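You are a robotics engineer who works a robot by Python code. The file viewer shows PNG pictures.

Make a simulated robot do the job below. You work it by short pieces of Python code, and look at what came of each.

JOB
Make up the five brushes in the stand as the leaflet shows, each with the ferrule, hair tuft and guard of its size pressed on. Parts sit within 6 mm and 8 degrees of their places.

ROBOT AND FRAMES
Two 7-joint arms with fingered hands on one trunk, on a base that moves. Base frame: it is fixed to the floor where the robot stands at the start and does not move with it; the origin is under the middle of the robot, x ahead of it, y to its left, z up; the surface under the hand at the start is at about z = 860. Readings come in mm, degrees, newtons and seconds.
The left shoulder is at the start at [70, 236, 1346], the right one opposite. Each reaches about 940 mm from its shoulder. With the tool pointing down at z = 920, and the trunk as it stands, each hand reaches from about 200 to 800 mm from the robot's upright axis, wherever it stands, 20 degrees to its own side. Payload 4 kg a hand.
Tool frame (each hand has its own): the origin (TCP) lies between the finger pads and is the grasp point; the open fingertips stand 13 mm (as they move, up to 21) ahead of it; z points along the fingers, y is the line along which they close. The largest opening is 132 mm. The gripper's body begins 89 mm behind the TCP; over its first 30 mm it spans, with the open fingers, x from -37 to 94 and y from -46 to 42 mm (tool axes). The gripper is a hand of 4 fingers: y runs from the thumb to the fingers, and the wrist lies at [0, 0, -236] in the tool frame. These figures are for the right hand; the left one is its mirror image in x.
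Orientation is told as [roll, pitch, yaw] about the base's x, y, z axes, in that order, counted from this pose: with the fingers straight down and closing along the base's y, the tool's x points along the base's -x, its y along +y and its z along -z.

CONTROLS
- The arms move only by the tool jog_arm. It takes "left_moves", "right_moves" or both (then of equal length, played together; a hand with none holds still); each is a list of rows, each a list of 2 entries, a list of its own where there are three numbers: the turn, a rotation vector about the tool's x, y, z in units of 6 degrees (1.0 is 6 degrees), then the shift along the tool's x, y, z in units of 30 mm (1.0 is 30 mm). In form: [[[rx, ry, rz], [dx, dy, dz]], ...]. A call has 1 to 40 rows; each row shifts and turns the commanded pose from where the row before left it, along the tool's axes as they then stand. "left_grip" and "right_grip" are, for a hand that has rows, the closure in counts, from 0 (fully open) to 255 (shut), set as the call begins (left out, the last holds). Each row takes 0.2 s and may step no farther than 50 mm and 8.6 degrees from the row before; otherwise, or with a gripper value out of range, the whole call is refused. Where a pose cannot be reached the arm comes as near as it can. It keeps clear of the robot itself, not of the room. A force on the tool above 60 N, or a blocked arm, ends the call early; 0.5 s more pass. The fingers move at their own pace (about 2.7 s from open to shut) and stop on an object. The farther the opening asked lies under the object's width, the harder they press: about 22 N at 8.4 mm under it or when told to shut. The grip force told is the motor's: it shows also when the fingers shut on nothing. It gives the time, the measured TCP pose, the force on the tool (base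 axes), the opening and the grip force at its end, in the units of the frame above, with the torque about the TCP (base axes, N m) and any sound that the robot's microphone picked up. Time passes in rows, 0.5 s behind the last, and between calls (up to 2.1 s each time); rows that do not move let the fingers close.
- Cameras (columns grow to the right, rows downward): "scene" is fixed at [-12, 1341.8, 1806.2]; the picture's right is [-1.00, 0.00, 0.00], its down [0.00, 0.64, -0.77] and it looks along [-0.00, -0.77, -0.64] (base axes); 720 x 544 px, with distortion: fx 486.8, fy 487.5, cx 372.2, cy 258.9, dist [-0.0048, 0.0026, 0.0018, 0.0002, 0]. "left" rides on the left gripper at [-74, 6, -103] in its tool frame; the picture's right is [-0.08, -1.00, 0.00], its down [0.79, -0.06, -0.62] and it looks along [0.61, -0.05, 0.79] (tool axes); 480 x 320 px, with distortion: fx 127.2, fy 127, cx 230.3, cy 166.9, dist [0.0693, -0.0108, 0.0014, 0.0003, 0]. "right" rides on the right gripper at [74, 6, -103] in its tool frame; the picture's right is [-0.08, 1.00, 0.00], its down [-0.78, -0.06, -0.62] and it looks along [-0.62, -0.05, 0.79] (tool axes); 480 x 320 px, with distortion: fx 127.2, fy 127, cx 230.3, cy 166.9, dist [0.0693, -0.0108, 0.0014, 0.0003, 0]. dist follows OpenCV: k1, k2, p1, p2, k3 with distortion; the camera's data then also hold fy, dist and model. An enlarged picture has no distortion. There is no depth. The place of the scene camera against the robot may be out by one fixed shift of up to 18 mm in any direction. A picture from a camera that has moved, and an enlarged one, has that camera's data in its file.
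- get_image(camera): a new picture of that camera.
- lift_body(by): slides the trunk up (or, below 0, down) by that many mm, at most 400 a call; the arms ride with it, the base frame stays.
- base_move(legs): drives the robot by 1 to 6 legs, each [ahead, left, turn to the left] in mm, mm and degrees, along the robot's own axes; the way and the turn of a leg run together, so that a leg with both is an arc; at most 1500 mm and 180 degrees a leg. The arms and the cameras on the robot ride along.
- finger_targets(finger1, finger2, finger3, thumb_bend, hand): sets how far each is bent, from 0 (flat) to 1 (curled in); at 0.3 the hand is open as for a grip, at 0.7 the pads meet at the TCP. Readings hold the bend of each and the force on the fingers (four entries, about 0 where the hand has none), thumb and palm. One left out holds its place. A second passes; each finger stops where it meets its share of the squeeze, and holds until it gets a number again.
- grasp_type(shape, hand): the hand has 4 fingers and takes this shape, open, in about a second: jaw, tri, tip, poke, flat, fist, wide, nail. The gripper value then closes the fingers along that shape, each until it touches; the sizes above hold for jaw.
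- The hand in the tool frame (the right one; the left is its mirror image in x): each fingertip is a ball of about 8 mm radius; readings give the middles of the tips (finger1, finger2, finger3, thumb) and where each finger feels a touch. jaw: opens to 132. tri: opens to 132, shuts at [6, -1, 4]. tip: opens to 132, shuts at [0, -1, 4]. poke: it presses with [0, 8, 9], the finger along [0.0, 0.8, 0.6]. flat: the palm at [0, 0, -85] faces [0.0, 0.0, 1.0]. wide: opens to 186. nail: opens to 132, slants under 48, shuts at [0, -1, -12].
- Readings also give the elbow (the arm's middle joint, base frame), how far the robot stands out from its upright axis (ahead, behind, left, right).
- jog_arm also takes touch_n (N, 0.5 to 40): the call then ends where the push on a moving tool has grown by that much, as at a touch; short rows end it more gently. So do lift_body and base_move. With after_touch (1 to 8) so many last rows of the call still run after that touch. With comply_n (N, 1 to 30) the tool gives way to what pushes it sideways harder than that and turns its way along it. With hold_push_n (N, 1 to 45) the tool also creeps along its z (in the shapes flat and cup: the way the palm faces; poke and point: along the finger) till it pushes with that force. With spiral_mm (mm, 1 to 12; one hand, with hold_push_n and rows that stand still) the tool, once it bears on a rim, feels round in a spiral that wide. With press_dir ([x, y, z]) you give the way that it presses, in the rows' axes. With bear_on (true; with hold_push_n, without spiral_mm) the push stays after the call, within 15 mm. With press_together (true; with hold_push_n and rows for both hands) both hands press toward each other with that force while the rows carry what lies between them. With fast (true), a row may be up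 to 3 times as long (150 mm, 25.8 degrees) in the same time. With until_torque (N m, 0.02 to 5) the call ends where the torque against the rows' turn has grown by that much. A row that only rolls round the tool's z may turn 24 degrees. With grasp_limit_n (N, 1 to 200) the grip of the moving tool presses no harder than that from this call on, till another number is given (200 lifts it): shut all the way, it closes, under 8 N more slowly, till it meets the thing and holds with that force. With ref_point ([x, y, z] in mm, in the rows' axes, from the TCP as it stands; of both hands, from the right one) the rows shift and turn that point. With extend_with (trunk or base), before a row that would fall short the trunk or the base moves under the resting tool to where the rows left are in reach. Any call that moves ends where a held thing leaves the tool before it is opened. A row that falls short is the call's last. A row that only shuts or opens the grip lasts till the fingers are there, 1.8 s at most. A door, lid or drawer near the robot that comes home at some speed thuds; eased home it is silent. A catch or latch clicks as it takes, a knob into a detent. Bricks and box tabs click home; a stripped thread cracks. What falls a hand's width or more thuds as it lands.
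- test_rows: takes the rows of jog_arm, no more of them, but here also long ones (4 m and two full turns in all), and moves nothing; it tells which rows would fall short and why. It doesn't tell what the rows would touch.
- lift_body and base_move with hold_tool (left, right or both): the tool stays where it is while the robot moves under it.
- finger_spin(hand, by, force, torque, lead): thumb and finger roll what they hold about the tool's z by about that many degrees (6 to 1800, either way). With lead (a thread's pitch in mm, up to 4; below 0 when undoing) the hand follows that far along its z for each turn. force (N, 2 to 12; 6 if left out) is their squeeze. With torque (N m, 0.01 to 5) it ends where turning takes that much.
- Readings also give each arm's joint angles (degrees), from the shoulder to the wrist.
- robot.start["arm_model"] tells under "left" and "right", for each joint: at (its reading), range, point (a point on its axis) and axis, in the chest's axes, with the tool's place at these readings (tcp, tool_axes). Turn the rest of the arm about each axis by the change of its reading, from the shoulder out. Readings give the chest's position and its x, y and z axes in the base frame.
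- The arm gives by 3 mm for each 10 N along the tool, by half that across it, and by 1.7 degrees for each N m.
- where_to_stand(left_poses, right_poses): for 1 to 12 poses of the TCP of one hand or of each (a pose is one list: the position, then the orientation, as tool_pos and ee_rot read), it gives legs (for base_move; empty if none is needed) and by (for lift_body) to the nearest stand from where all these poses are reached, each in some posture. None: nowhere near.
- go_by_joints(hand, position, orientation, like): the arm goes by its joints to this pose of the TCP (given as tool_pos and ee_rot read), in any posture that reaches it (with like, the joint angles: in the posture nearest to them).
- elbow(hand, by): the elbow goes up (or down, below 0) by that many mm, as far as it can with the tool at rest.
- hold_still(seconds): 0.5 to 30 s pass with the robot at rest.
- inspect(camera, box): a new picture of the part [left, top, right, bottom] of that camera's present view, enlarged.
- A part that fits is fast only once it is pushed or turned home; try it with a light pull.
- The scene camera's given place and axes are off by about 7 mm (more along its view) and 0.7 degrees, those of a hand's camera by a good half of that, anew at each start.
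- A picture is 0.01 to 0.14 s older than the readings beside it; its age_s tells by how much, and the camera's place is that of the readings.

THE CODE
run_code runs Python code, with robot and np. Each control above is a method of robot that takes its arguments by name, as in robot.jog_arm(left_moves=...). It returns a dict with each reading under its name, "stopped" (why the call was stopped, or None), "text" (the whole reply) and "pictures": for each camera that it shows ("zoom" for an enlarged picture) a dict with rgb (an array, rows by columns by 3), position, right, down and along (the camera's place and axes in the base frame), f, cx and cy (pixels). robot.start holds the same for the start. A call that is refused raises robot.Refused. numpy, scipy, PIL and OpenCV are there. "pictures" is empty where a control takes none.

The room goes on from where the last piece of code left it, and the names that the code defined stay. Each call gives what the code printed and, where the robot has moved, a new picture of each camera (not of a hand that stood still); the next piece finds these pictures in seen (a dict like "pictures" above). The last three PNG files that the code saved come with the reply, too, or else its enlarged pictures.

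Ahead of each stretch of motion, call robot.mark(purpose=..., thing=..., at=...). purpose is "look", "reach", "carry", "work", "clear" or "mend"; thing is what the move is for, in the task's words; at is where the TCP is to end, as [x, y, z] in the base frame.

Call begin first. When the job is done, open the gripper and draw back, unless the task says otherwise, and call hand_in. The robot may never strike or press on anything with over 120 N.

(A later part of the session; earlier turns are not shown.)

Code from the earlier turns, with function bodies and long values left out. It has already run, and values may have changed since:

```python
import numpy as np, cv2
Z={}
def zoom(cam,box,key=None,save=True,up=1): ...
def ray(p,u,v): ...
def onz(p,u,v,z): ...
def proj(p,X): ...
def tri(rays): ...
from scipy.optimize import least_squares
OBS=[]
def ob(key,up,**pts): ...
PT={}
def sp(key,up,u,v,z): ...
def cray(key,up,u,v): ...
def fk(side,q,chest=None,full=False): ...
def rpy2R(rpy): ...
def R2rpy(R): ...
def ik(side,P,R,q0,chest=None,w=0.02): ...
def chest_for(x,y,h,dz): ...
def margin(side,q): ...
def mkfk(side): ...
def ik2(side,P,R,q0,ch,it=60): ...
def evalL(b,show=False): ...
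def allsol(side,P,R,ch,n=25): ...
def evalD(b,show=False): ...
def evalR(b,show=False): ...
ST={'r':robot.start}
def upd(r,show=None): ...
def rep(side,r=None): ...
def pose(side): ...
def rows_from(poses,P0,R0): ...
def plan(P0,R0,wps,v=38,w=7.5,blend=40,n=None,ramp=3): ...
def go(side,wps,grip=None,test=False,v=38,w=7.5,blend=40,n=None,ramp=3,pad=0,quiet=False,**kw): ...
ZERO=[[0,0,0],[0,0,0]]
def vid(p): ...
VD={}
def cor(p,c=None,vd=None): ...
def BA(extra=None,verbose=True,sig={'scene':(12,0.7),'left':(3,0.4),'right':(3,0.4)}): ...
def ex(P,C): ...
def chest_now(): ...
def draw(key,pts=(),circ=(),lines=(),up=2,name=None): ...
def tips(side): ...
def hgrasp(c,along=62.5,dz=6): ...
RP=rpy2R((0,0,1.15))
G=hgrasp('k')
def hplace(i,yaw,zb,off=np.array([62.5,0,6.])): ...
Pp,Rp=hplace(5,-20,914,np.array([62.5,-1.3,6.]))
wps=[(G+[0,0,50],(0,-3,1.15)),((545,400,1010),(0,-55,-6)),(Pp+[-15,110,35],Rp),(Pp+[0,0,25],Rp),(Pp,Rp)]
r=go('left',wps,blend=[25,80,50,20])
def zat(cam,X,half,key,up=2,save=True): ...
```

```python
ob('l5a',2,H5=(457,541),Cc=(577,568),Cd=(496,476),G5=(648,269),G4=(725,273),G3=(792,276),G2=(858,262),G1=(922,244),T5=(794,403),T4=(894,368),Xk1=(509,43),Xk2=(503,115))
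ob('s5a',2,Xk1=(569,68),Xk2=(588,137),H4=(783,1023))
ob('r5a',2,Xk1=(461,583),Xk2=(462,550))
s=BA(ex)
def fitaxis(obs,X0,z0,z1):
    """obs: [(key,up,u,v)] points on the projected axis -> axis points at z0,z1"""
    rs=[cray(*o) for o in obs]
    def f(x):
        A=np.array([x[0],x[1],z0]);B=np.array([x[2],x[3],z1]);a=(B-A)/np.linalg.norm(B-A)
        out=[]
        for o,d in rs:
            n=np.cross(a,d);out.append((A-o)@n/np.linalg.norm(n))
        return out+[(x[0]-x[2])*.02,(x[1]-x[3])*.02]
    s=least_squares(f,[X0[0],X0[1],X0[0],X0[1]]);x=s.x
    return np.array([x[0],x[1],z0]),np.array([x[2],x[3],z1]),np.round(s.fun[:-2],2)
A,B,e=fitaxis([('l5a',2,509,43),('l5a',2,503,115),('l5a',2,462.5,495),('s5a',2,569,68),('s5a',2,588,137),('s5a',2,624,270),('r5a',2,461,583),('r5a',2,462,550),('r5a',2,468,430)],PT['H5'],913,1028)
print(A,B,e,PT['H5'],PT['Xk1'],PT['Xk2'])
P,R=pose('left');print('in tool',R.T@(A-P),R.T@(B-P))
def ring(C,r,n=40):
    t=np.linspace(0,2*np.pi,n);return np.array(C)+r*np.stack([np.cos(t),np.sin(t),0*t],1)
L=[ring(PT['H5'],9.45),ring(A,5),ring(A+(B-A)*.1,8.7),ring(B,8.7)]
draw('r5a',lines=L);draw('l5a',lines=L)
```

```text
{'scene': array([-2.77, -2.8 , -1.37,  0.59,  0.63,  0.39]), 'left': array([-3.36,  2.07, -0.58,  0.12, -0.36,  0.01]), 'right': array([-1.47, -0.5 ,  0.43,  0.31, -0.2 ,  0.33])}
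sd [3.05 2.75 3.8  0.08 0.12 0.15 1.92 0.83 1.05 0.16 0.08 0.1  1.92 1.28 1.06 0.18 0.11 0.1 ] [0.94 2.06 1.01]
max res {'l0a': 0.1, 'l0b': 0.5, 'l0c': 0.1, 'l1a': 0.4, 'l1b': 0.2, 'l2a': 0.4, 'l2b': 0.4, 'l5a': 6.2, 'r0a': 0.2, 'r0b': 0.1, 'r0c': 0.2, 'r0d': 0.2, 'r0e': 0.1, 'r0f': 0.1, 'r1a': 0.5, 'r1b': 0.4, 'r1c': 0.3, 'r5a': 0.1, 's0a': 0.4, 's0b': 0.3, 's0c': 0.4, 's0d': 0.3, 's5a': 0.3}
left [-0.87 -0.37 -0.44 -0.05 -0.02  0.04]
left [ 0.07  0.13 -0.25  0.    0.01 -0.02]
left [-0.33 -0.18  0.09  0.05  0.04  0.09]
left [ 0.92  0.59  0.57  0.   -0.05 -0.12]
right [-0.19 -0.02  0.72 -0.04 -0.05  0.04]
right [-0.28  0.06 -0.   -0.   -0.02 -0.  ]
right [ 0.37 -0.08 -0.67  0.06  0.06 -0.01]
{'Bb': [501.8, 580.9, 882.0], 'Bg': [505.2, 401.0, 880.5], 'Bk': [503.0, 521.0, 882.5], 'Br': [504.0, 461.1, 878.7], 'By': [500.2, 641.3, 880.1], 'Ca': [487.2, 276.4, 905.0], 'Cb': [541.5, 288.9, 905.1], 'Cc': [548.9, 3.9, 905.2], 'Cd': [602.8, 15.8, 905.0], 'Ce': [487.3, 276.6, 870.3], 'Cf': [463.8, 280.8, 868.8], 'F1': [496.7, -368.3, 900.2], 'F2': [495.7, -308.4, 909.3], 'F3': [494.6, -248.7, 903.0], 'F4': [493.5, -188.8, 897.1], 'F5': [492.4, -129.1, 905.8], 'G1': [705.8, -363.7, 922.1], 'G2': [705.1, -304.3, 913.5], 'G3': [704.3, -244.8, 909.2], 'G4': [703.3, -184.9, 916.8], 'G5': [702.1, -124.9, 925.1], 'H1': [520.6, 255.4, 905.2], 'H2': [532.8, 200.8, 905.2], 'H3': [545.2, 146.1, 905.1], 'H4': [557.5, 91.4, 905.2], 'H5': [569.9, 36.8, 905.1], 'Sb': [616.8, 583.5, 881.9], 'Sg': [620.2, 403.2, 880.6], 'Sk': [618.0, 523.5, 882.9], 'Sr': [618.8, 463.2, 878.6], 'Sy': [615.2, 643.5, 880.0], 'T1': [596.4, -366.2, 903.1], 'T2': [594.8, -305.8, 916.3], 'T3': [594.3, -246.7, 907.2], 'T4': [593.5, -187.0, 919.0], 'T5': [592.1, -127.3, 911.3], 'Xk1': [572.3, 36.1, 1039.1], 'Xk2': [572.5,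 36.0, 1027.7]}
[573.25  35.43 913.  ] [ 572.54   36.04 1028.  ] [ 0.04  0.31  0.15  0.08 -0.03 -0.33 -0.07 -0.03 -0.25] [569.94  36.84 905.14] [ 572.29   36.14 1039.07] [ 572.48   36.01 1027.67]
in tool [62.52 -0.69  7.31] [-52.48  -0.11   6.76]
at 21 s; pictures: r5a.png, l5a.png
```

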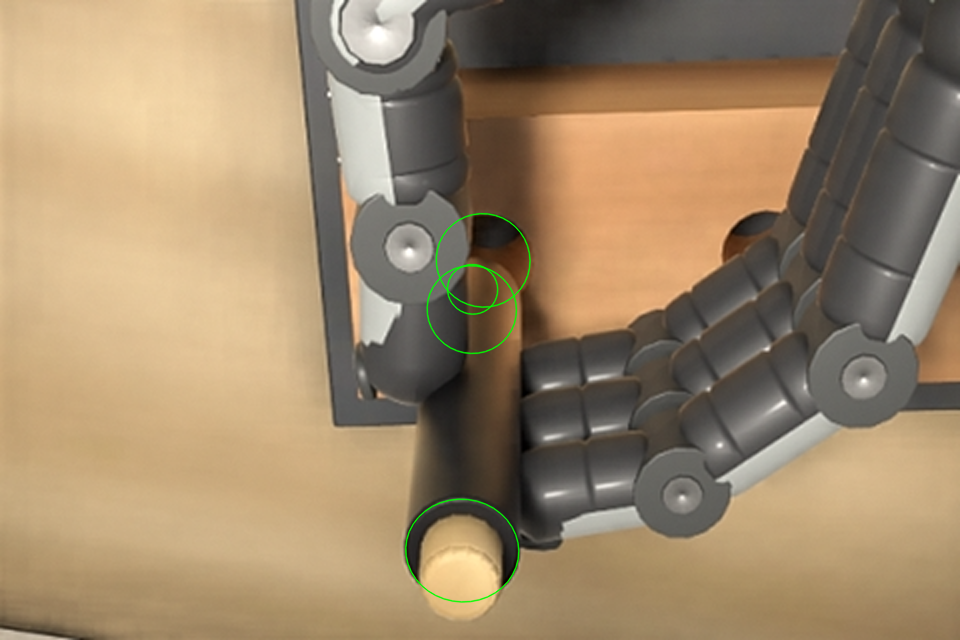

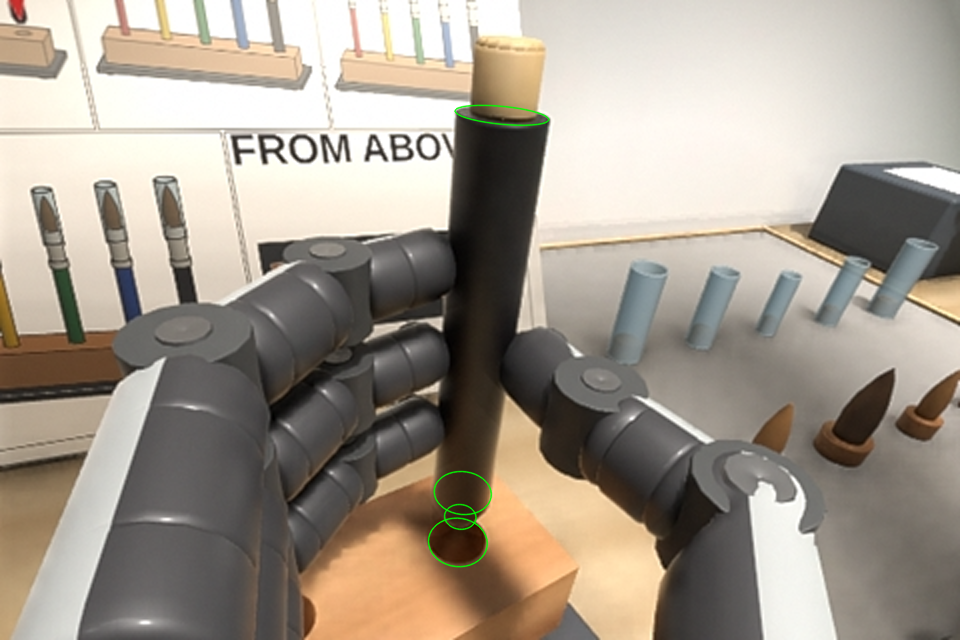

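```python
OBS[:]=[o for o in OBS if not(o[0]=='l5a' and o[1]=='Cd')]
s=BA(ex,False)
P,R=pose('left');d=np.array([-3.0,1.1,0]);T=P+d;T[2]=940
robot.mark(purpose='carry',thing='black handle',at=T.tolist())
r=go('left',[(P+d+[0,0,-6],R),(T,R)],v=5,blend=3,ramp=1,touch_n=6)
zat('right',PT['H5']+[0,0,30],90,'r6a',up=1)
zoom('left',[170,70,300,225],'l6a',up=2)
```

```text
{'scene': array([-3.17, -3.71, -1.24,  0.57,  0.65,  0.35]), 'left': array([-3.32,  2.45, -0.74,  0.11, -0.39, -0.04]), 'right': array([-1.42, -0.39,  0.37,  0.34, -0.18,  0.34])}
sd [3.03 2.73 3.76 0.08 0.12 0.15 1.92 0.83 1.05 0.16 0.08 0.1  1.91 1.28 1.06 0.18 0.11 0.1 ] [0.94 2.06 1.  ]
max res {'l0a': 0.1, 'l0b': 0.5, 'l0c': 0.1, 'l1a': 0.4, 'l1b': 0.2, 'l2a': 0.3, 'l2b': 0.4, 'l5a': 0.6, 'r0a': 0.2, 'r0b': 0.1, 'r0c': 0.3, 'r0d': 0.2, 'r0e': 0.1, 'r0f': 0.1, 'r1a': 0.4, 'r1b': 0.4, 'r1c': 0.3, 'r5a': 0.1, 's0a': 0.4, 's0b': 0.4, 's0c': 0.3, 's0d': 0.3, 's5a': 0.3}
t=23.8 left pos [563.1, 40.1, 941.1] rot [124.8, -90.0, -144.8] F [-0.3, -0.2, -0.9] T [0.01, 0.01, -0.01] gap 13.2 grip 21.4
    q [-6.7, -6.4, -37.1, 78.4, 0.7, 13.5, 80.9] elbow [23.2, 259.4, 1048.8] tips [[-22.3, 12.4, 4.7], [-0.1, 11.8, 4.8], [23.1, 12.1, 5.0], [0.4, -15.6, 3.2]] ff [6.8, 6.5, 6.5, 0.0, 19.9, 0.0]
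at 24 s; pictures: scene, left, r6a.png, l6a.png
```

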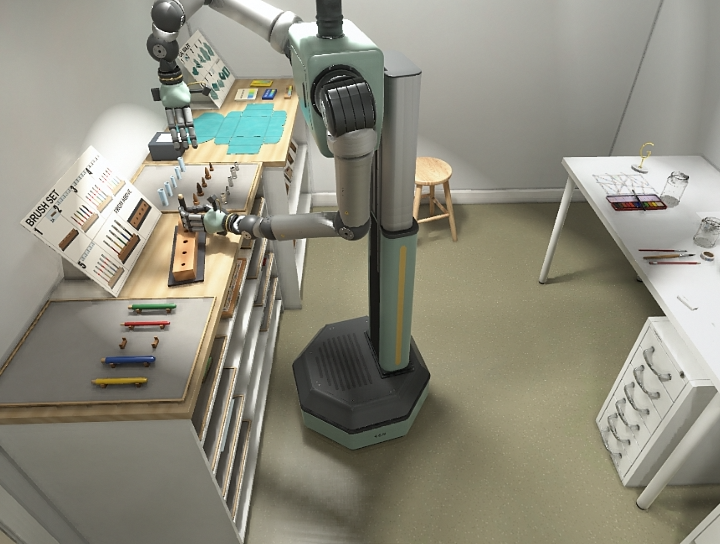

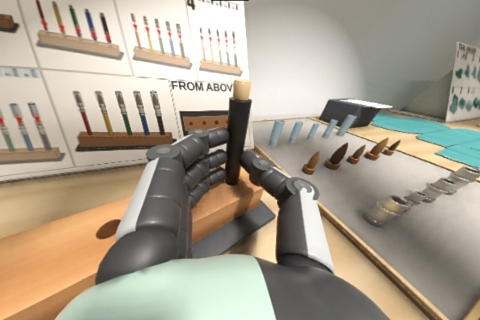

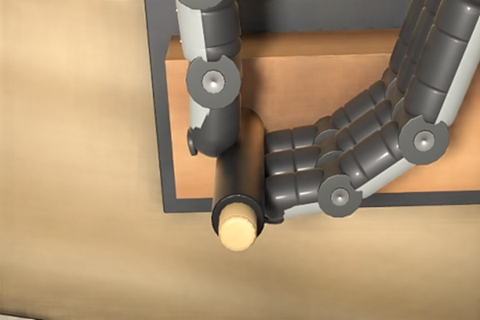

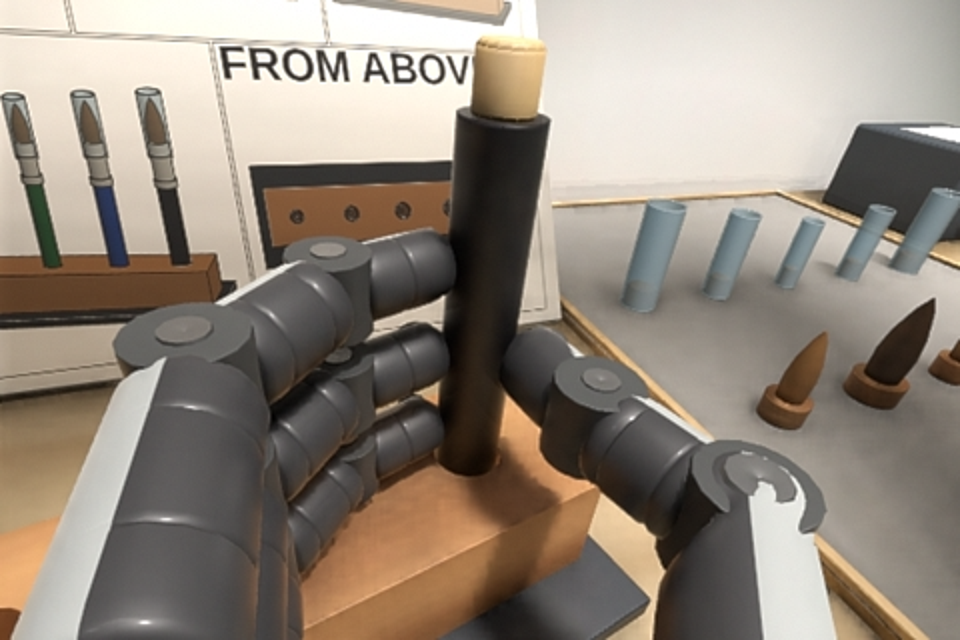

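```python
def h_release_and_reach(c,name,prev):
    P,R=pose('left');G=hgrasp(c,62,4.5)
    robot.mark(purpose='clear',thing=prev,at=(P-R[:,2]*45).tolist())
    upd(robot.jog_arm(left_moves=[ZERO],left_grip=178))
    W1=P-R[:,2]*55+[0,0,10]
    mid=np.array([min(520,G[0]-40),max(G[1]-130,W1[1]+70),1000.])
    wps=[(W1,R),(mid,(0,-50,-4)),(G+[-2,0,45],(0,-4,1.15)),(G,RP)]
    robot.mark(purpose='reach',thing=name,at=G.tolist())
    go('left',wps,blend=[22,80,22]);print('G',G)
    zoom('left',[170,70,300,215],'lg',up=2)
    return G
print({k:PT[k] for k in ('Bb','Sb','H4')})
G=h_release_and_reach('b','blue handle','black handle')
zat('scene',PT['H5']+[0,0,50],90,'s7a',up=1)
zat('right',PT['H5']+[0,0,40],90,'r7a',up=1)
```

```text
{'Bb': array([501.41, 581.08, 882.52]), 'Sb': array([616.33, 583.69, 882.43]), 'H4': array([557.23,  91.78, 905.47])}
t=29.9 left pos [562.6, 582.8, 885.4] rot [-0.1, 0.0, 1.2] F [0.7, -0.1, 0.8] T [0.03, 0.0, -0.01] gap 40.4 grip 0.0
    q [63.7, 20.3, -44.1, 18.9, -73.2, -39.9, 147.4] elbow [293.2, 498.3, 1269.6] tips [[-22.5, 28.0, 5.3], [0.1, 28.3, 5.1], [23.0, 28.0, 4.9], [0.0, -29.9, 2.7]] ff [0.1, 0.1, 0.0, 0.1, 0.0, 0.1]
G [563.39 582.49 886.97]
at 30 s; pictures: scene, left, lg.png, s7a.png, r7a.png
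```

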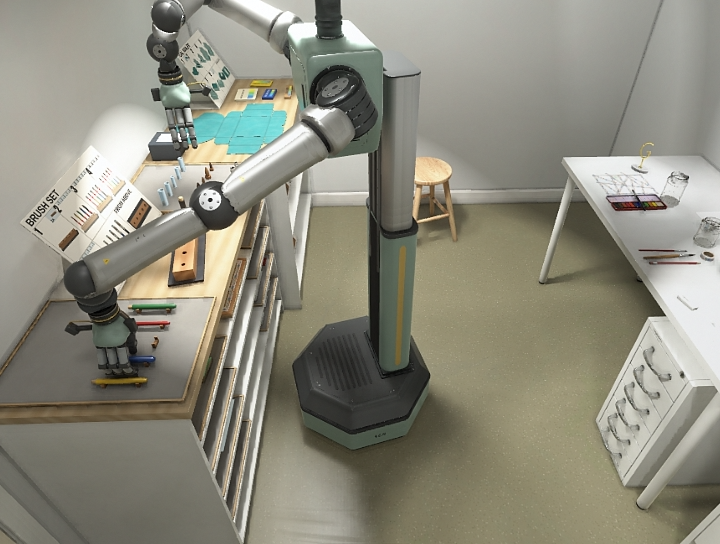

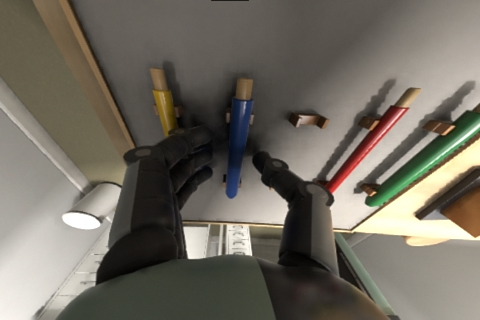

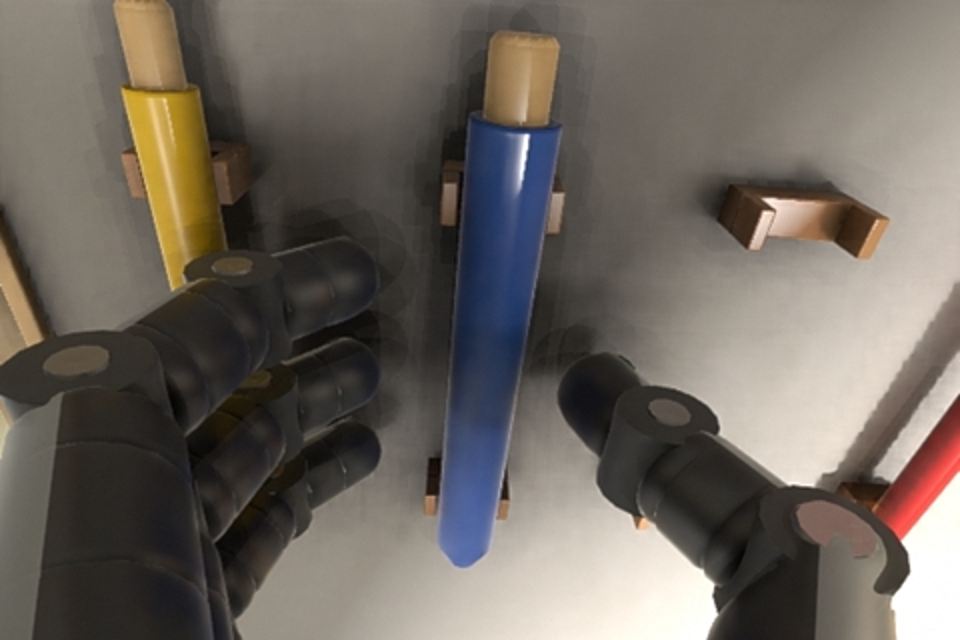

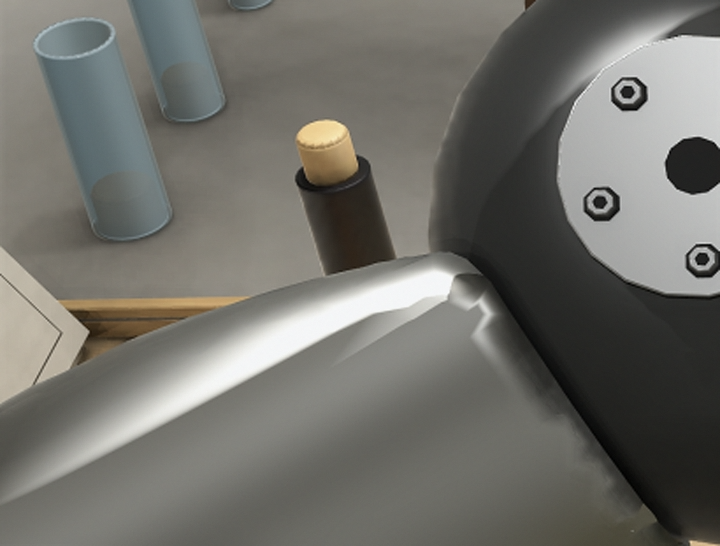

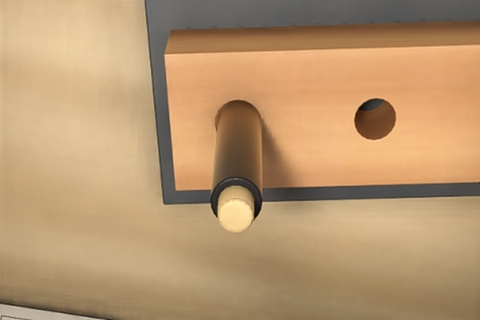

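```python
print(ST['r']['chest position'],ST['r']['trunk travel left (down, up)'],ST['r']['right_tool_pos'])
print('black top',tri([cray('s7a',1,322,133),cray('r7a',1,236,215)]),PT['H5'])
robot.mark(purpose='reach',thing='blue handle',at=G.tolist())
r=upd(robot.jog_arm(left_moves=[ZERO],left_grip=255),'left');print(r['left_touch'])
def h_wps(i,yaw,off):
    Pp,Rp=hplace(i,yaw,913,np.array(off));P,R=pose('left')
    mid=np.array([540,max(P[1]-130,Pp[1]+130),1005.])
    return Pp,Rp,[(P+[0,0,50],(0,-3,1.15)),(mid,(0,-58,yaw*.4)),(Pp+[-8,50,25],Rp),(Pp,Rp)]
Pp,Rp,wps=h_wps(4,-12,[62,-1,4])
go('left',wps+[(Pp-[0,0,36],Rp),(Pp-[0,0,30]-Rp[:,2]*50,Rp)],blend=[25,80,40,1,1],test=True)
```

```text
[25.8, 74.6, 1395.1] [-875.0, 65.0] [503.5, 32.7, 1207.7]
black top (array([569.68,  37.83, 995.61]), [np.float64(0.19608880913905527), np.float64(0.19608880913906368)]) [569.54  37.11 905.39]
t=32.8 left pos [560.3, 582.3, 886.9] rot [0.1, 0.0, 1.3] F [0.3, 0.9, -0.3] T [-0.04, -0.05, 0.03] gap 11.9 grip 22.1
    q [62.6, 21.3, -44.1, 21.9, -74.3, -40.0, 149.6] elbow [288.4, 502.6, 1263.1] tips [[-23.6, 11.1, 5.1], [0.8, 11.2, 5.4], [22.6, 11.1, 5.4], [0.2, -17.3, 3.0]] ff [6.6, 6.9, 6.6, 0.0, 20.5, 0.1]
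[[-23.2, 5.8, 3.9], [-0.3, 6.6, 4.0], [23.4, 5.5, 3.8], [-0.2, -9.5, 2.2]]
22 rows: every row is in reach
left fingertips at the last pose, as now bent (base frame): [[513.0, 113.0, 968.0], [513.0, 113.0, 945.0], [513.0, 113.0, 922.0], [505.0, 86.0, 946.0]]
at 33 s; pictures: scene, left
```

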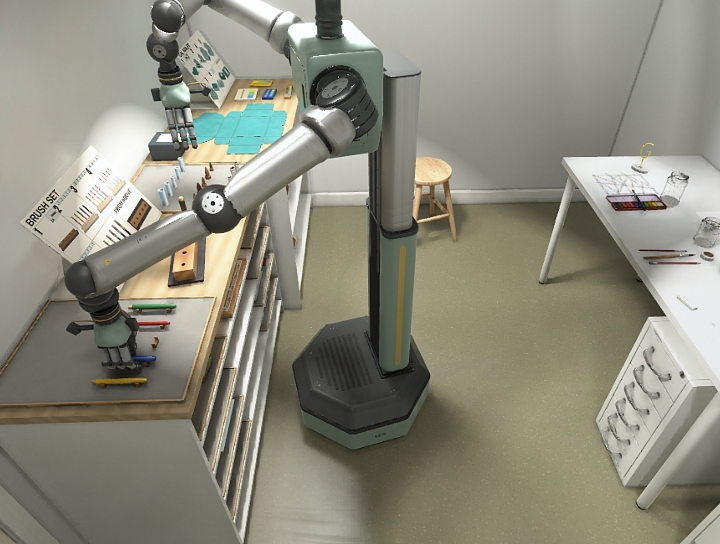

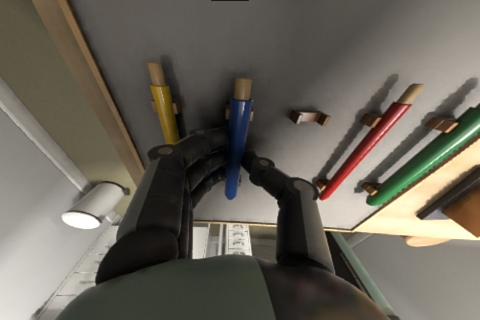

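```python
Pp,Rp,wps=h_wps(4,-12,[60.5,-2,3])
robot.mark(purpose='carry',thing='blue handle',at=Pp.tolist())
r=go('left',wps,blend=[25,80,40]);print(Pp)
def hlook(i,tag):
    H=PT['H%d'%i]
    zat('scene',H+[0,0,75],100,'s'+tag,up=1)
    zat('right',H+[0,0,55],90,'r'+tag,up=2)
    zoom('left',[170,70,300,225],'l'+tag,up=2)
hlook(4,'8a')
```

```text
t=37.9 left pos [555.1, 95.4, 971.9] rot [-52.6, -89.7, 40.7] F [-0.4, 0.4, 0.4] T [-0.01, 0.0, 0.0] gap 12.0 grip 22.2
    q [-3.8, 4.0, -50.5, 88.7, 23.0, 6.4, 92.5] elbow [17.8, 317.5, 1047.2] tips [[-23.6, 11.1, 5.1], [0.8, 11.2, 5.4], [22.6, 11.1, 5.4], [0.5, -15.8, 2.6]] ff [6.8, 7.7, 7.4, 0.1, 21.6, 0.1]
[554.71  94.36 973.5 ]
at 38 s; pictures: scene, left, s8a.png, r8a.png, l8a.png
```

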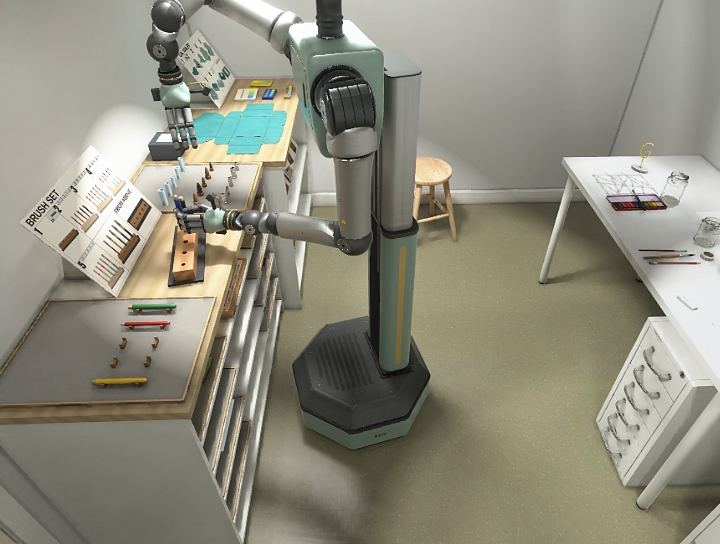

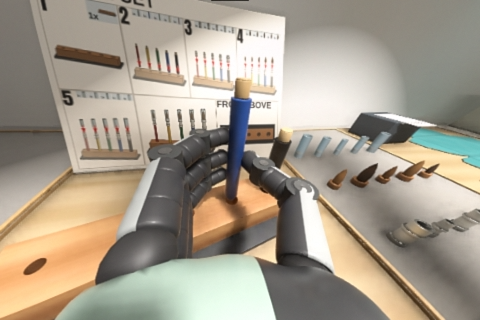

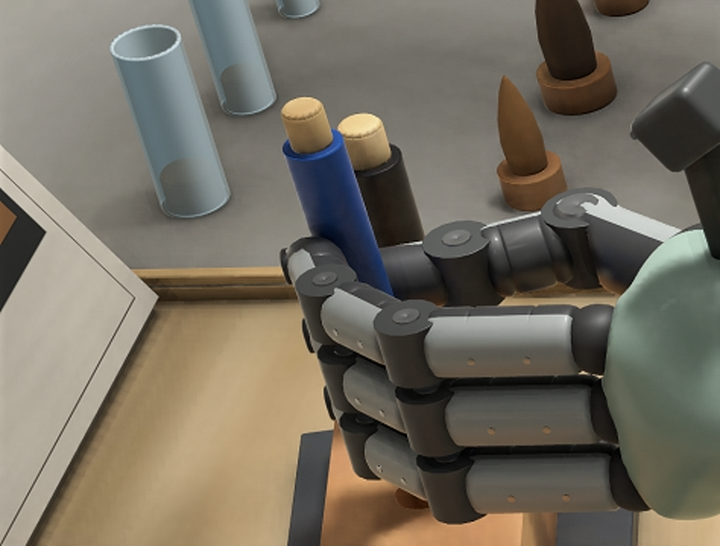

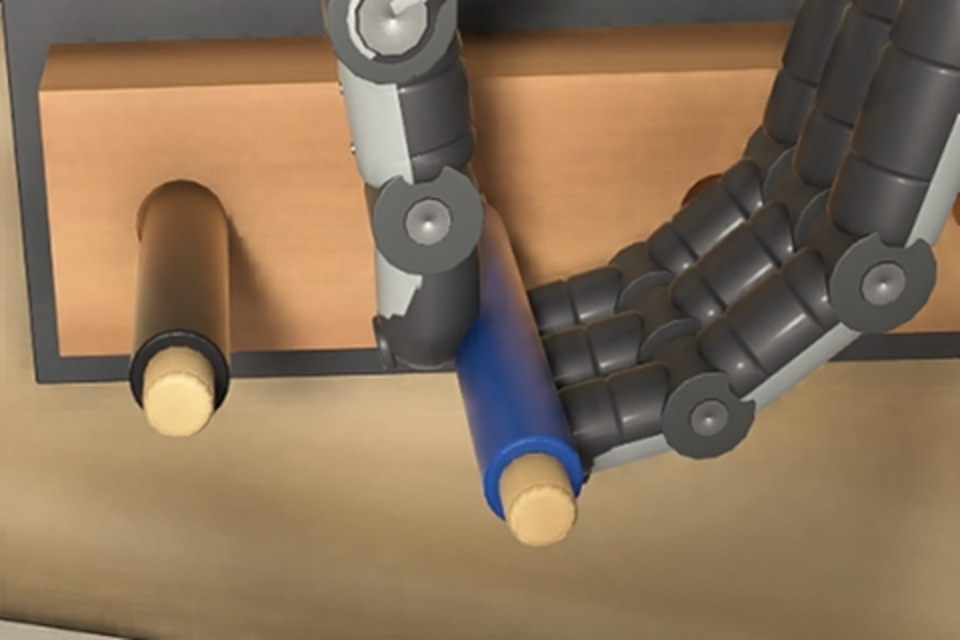

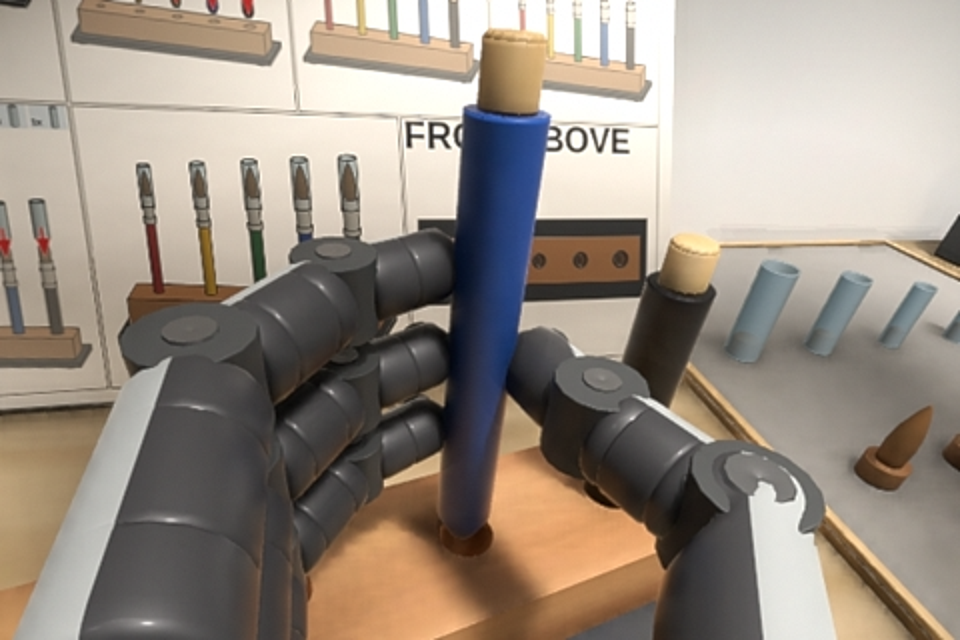

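```python
def resect(obs):
    """obs: [(key,up,X,u,v)] all from one view"""
    p0=Z[obs[0][0]];v=vid(p0)
    def f(x):
        r=[]
        for k,up,X,u,w in obs:
            X=PT[X] if isinstance(X,str) else np.array(X)
            p=cor(Z[k],None,x);d=X-p['position'];dep=d@p['along']
            r+=list((proj(p,X)-[(u+.5)/up-.5,(w+.5)/up-.5])/p['f']*dep*dep/np.linalg.norm(d)/0.25)
        return np.concatenate([r,x[:3]/0.9,x[3:]/0.12])
    s=least_squares(f,np.zeros(6),loss='soft_l1');VD[v]=s.x;print('resect',s.x,'res',np.abs(s.fun[:-6]).max().round(1)*.25)
PT['K5']=tri([cray('s8a',1,361,125),cray('r8a',2,178,403)])[0]
resect([('l8a',2,'H4',466,538),('l8a',2,'G5',780,269),('l8a',2,'G4',856,278),('l8a',2,'G3',924,288),('l8a',2,'T5',931,406),('l8a',2,'K5',694,243)])
top=tri([cray('s8a',1,302,108),cray('r8a',2,542,514)]);print(top)
A,B,e=fitaxis([('l8a',2,514,38),('l8a',2,507,114),('l8a',2,466,505),('s8a',1,302,108),('s8a',1,313,143),('s8a',1,337,220),('r8a',2,542,514),('r8a',2,534,482),('r8a',2,503,365)],PT['H4'],top[0][2]-126.2,top[0][2])
print(A,B,e,PT['H4'])
def h_insert(i,A,B,zt=939.5):
    P,R=pose('left');d=PT['H%d'%i]-(A+(B-A)*.12);d[2]=0;T=P+d;T[2]=zt;print('shift',d)
    assert np.linalg.norm(d)<6
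    robot.mark(purpose='carry',thing=HN[i],at=T.tolist())
    r=go('left',[(P+d+[0,0,-5],R),(T,R)],v=5,blend=3,ramp=1,touch_n=6)
    zoom('left',[170,70,300,225],'lh',up=1)
HN={1:'red handle',2:'yellow handle',3:'green handle',4:'blue handle',5:'black handle'}
h_insert(4,A,B)
```

```text
resect [ 1.22 -0.08 -0.11  0.01  0.07  0.03] res 1.425
(array([ 559.16,   93.71, 1035.88]), [np.float64(0.05192094875943026), np.float64(0.05192094875955116)])
[556.07  93.17 909.68] [ 559.25   93.93 1035.88] [-0.15  0.02  0.11  0.22  0.08 -0.28  0.16  0.04 -0.18] [557.23  91.78 905.47]
shift [ 0.78 -1.49  0.  ]
t=39.7 left pos [556.8, 92.8, 940.4] rot [-56.8, -89.7, 44.8] F [0.4, 0.1, -0.1] T [-0.01, -0.02, -0.01] gap 11.7 grip 21.9
    q [-3.2, 2.2, -49.8, 81.7, 22.6, 11.6, 93.9] elbow [25.4, 308.7, 1043.7] tips [[-23.6, 11.1, 5.1], [0.8, 11.2, 5.4], [22.6, 11.1, 5.4], [0.0, -16.7, 3.0]] ff [6.3, 7.2, 7.3, 0.0, 20.3, 0.1]
at 40 s; pictures: scene, left, lh.png
```

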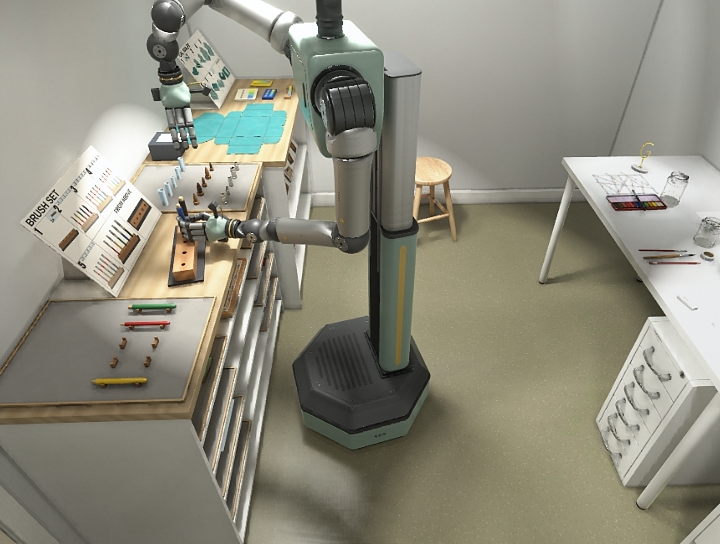

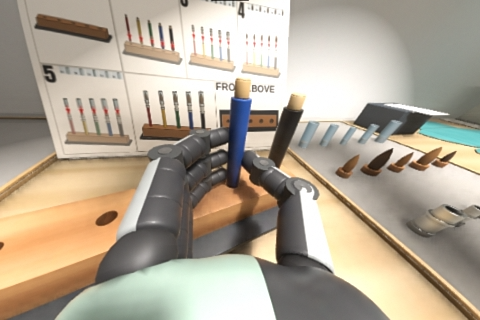

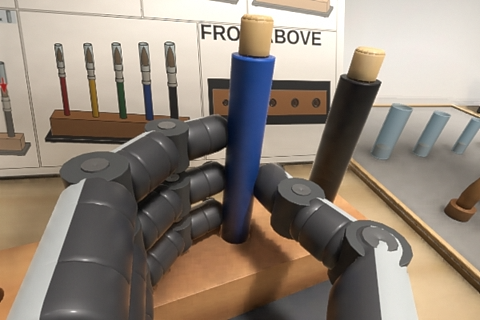

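```python
def h_release_and_reach(c,name,prev):
    P,R=pose('left');G=hgrasp(c,62,5.5)
    W1=P-R[:,2]*55+[0,0,12]
    mid=np.array([min(520,G[0]-40),max(G[1]-130,W1[1]+70),1000.])
    wps=[(W1,R),(mid,(0,-50,-2)),(G+[-2,0,45],(0,-4,1.15)),(G,RP)]
    rows=rows_from(plan(P,R,wps,blend=[22,80,22]),P,R)
    t=robot.test_rows(left_moves=rows)['text']
    if 'every row' not in t: print(t);return
    robot.mark(purpose='clear',thing=prev,at=(P-R[:,2]*45).tolist())
    upd(robot.jog_arm(left_moves=[ZERO],left_grip=180))
    robot.mark(purpose='reach',thing=name,at=G.tolist())
    go('left',wps,blend=[22,80,22]);print('G',G)
    zoom('left',[170,70,300,215],'lg',up=2)
    return G
G=h_release_and_reach('g','green handle','blue handle')
zat('right',PT['H4']+[0,0,40],110,'r9a',up=1)
```

```text
t=45.4 left pos [566.6, 402.9, 887.6] rot [0.1, -0.1, 1.0] F [-0.1, -0.3, 0.4] T [0.0, -0.01, 0.03] gap 39.7 grip 0.1
    q [27.1, -3.7, -3.0, 71.6, -11.9, -98.8, 91.3] elbow [206.3, 343.2, 1101.0] tips [[-22.8, 27.1, 5.4], [-0.2, 26.5, 5.4], [22.5, 27.2, 4.9], [-0.9, -29.8, 2.9]] ff [0.1, 0.0, 0.0, 0.1, 0.0, 0.1]
G [566.83 402.46 886.47]
at 45 s; pictures: scene, left, lg.png, r9a.png
```

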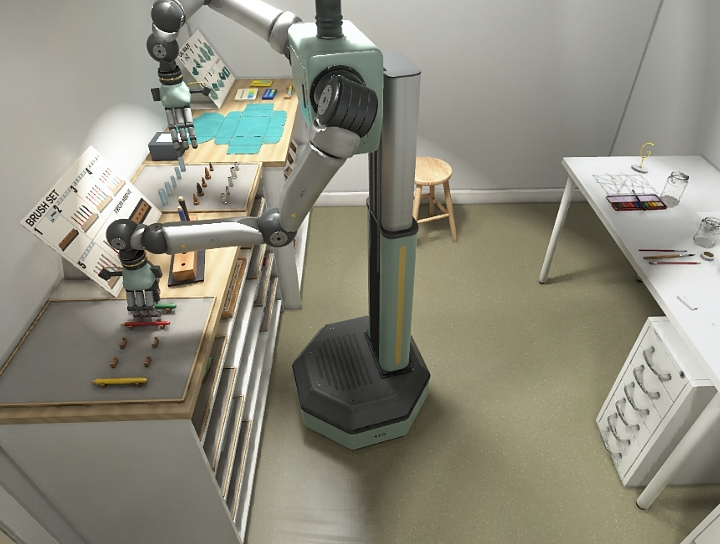

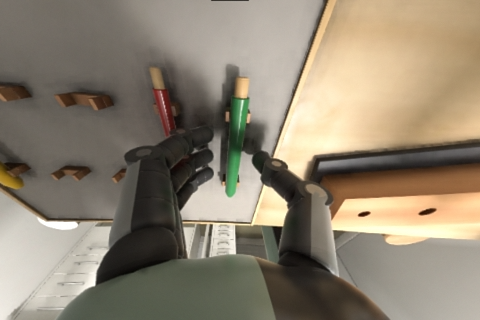

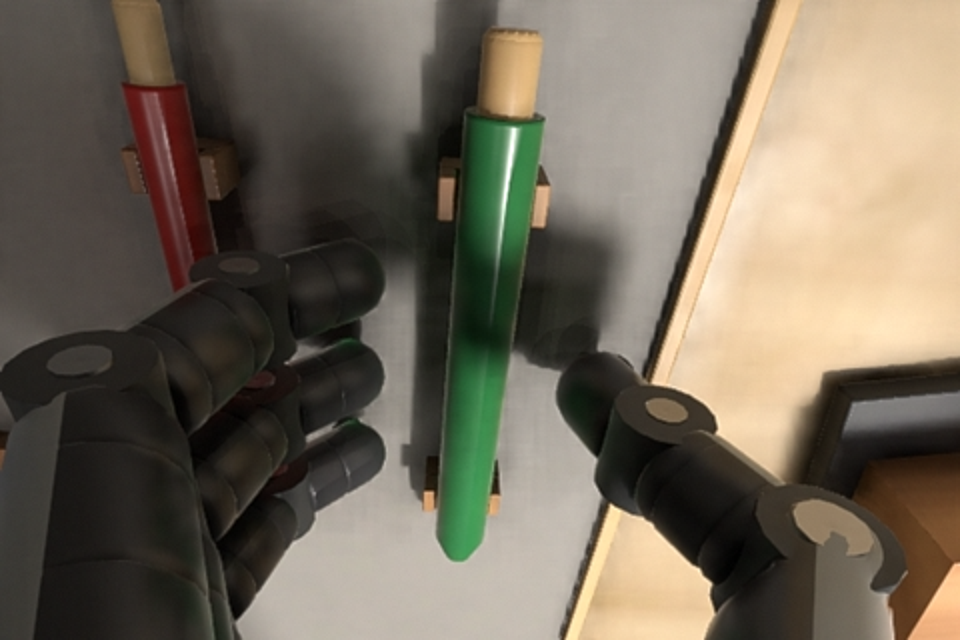

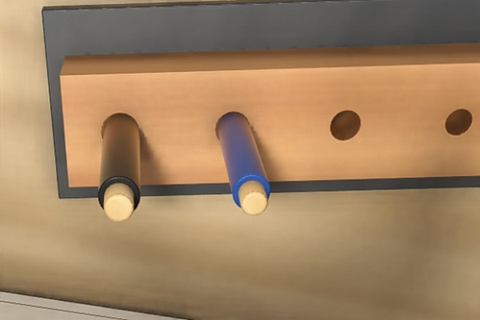

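```python
def h_grip_carry(i,yaw,off,tag):
    r=upd(robot.jog_arm(left_moves=[ZERO],left_grip=255),'left');print(r.get('left_touch'))
    assert r['left_finger_gap']>3 and min(r['left_finger forces'][:3])>2
    Pp,Rp,wps=h_wps(i,yaw,off);P,R=pose('left')
    t=robot.test_rows(left_moves=rows_from(plan(P,R,wps+[(Pp-[0,0,36],Rp),(Pp-[0,0,30]-Rp[:,2]*50,Rp)],blend=[25,80,40,1,1]),P,R))['text']
    if 'every row' not in t: print(t);return
    robot.mark(purpose='carry',thing=HN[i],at=Pp.tolist())
    r=go('left',wps,blend=[25,80,40]);print(Pp)
    hlook(i,tag)
h_grip_carry(3,-8,[62,-1,5.5],'10a')
```

```text
t=47.3 left pos [566.5, 403.2, 887.9] rot [0.1, -0.1, 1.0] F [0.4, -0.6, 0.6] T [-0.02, -0.01, 0.0] gap 10.7 grip 20.3
    q [27.1, -3.7, -3.0, 71.7, -11.9, -98.8, 91.3] elbow [206.3, 343.2, 1101.0] tips [[-22.7, 12.5, 4.7], [-0.1, 13.0, 4.2], [22.6, 11.5, 5.4], [0.0, -17.0, 4.2]] ff [0.1, 0.1, 1.5, 0.0, 1.5, 0.0]
[None, None, [23.1, 4.7, 7.3], [-0.5, -8.6, 5.2]]
Traceback (most recent call last):
  File "code38", line 11, in <module>
    h_grip_carry(3,-8,[62,-1,5.5],'10a')
    ~~~~~~~~~~~~^^^^^^^^^^^^^^^^^^^^^^^^
  File "code38", line 4, in h_grip_carry
    assert r['left_finger_gap']>3 and min(r['left_finger forces'][:3])>2
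           ^^^^^^^^^^^^^^^^^^^^^^^^^^^^^^^^^^^^^^^^^^^^^^^^^^^^^^^^^^^^^
AssertionError
at 47 s; pictures: scene, left
```

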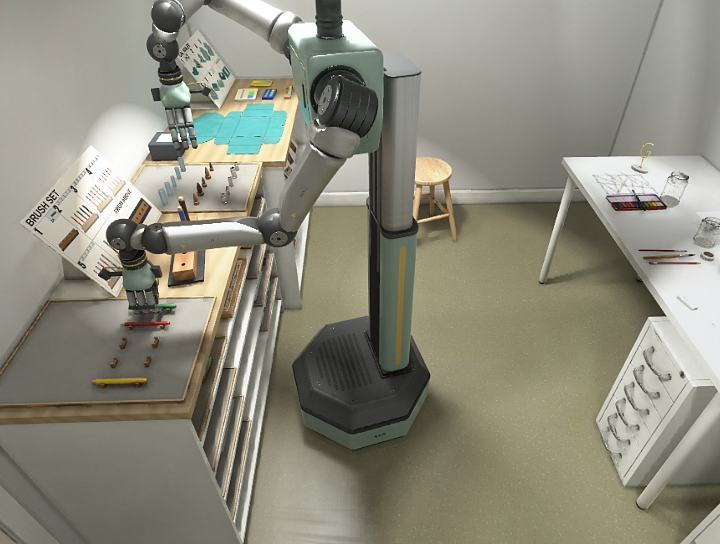

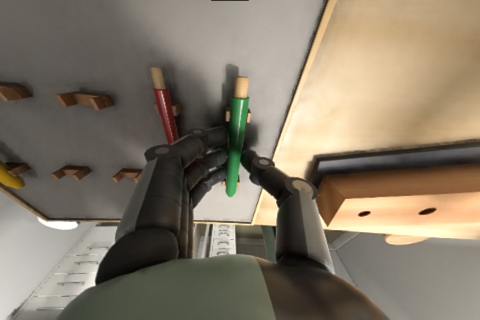

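```python
r=upd(robot.hold_still(seconds=0.5),'left');print(r.get('left_touch'))
zoom('left',[170,70,300,215],'lg',up=2)
```

```text
t=47.8 left pos [566.5, 402.9, 887.5] rot [0.1, -0.1, 1.0] F [0.1, 0.4, 0.2] T [0.0, 0.01, -0.04] gap 9.8 grip 22.5
    q [27.1, -3.7, -3.0, 71.7, -11.9, -98.8, 91.3] elbow [206.3, 343.2, 1101.0] tips [[-23.1, 11.1, 4.4], [-0.5, 11.2, 4.6], [22.9, 11.3, 5.5], [-0.1, -14.1, 2.7]] ff [6.6, 6.7, 6.4, 0.0, 19.2, 0.0]
[[-23.9, 5.7, 5.2], [0.5, 6.1, 4.8], [22.8, 6.4, 6.0], [0.0, -7.9, 5.5]]
at 48 s; pictures: scene, lg.png
```

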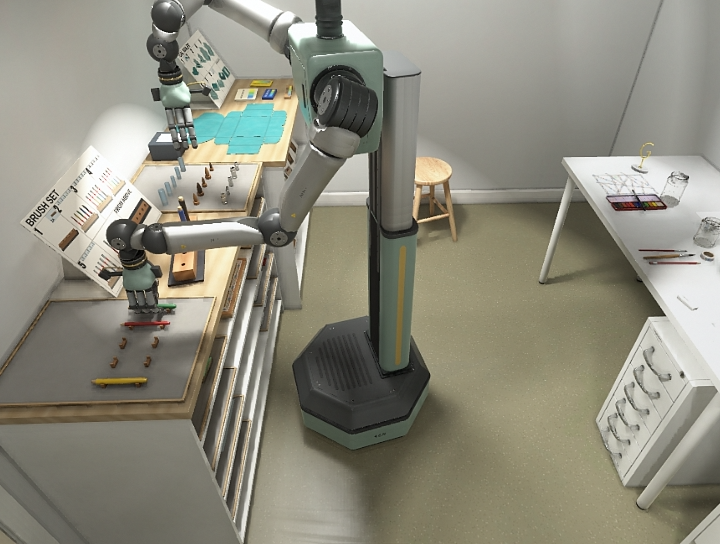

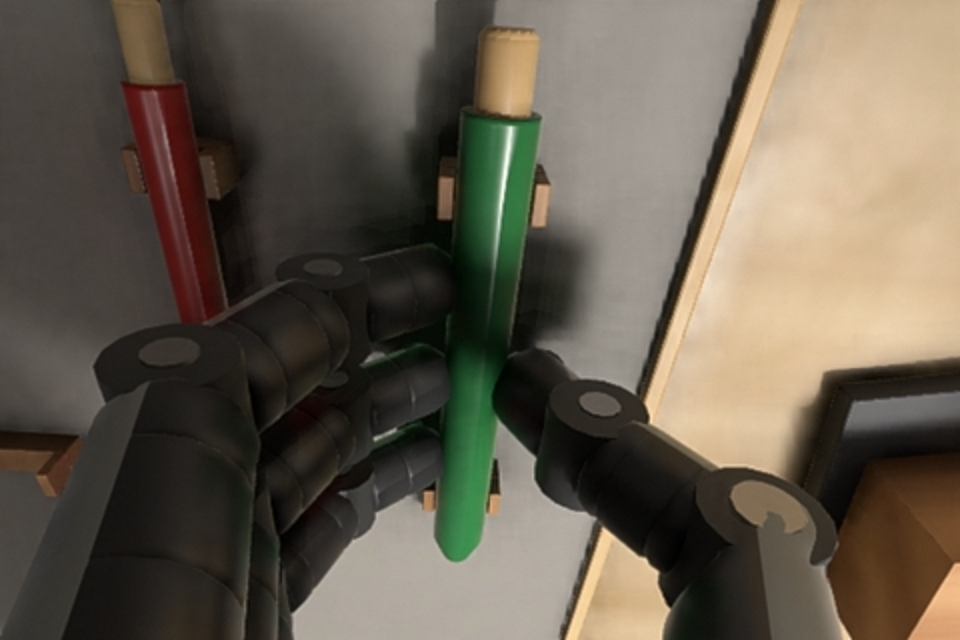

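```python
def h_carry(i,yaw,off,tag):
    Pp,Rp,wps=h_wps(i,yaw,off);P,R=pose('left')
    t=robot.test_rows(left_moves=rows_from(plan(P,R,wps+[(Pp-[0,0,36],Rp),(Pp-[0,0,30]-Rp[:,2]*50,Rp)],blend=[25,80,40,1,1]),P,R))['text']
    if 'every row' not in t: print(t);return
    robot.mark(purpose='carry',thing=HN[i],at=Pp.tolist())
    r=go('left',wps,blend=[25,80,40]);print(Pp)
    hlook(i,tag)
def grip_close(side,val=255,n=1,**kw):
    r=upd(robot.jog_arm(**{side+'_moves':[ZERO]*n,side+'_grip':val},**kw))
    if r[side+'_finger forces'][4]<0.7*min(r[side+'_finger_force'],19): r=upd(robot.hold_still(seconds=0.5))
    rep(side);print('    touch',r.get(side+'_touch'));return r
h_carry(3,-8,[62,-1,6],'10a')
```

```text
t=51.7 left pos [539.5, 148.2, 975.4] rot [2.7, -89.7, -10.7] F [0.3, -0.2, -1.3] T [0.02, -0.02, -0.01] gap 9.6 grip 22.1
    q [-11.7, 3.9, -39.9, 95.0, 16.1, 7.3, 87.4] elbow [-21.7, 310.2, 1049.5] tips [[-23.1, 11.1, 4.4], [-0.5, 11.2, 4.6], [22.9, 11.3, 5.5], [-0.1, -14.1, 2.7]] ff [7.0, 6.1, 6.4, 0.0, 19.1, 0.1]
[539.11 148.33 975.  ]
at 52 s; pictures: scene, left, s10a.png, r10a.png, l10a.png
```

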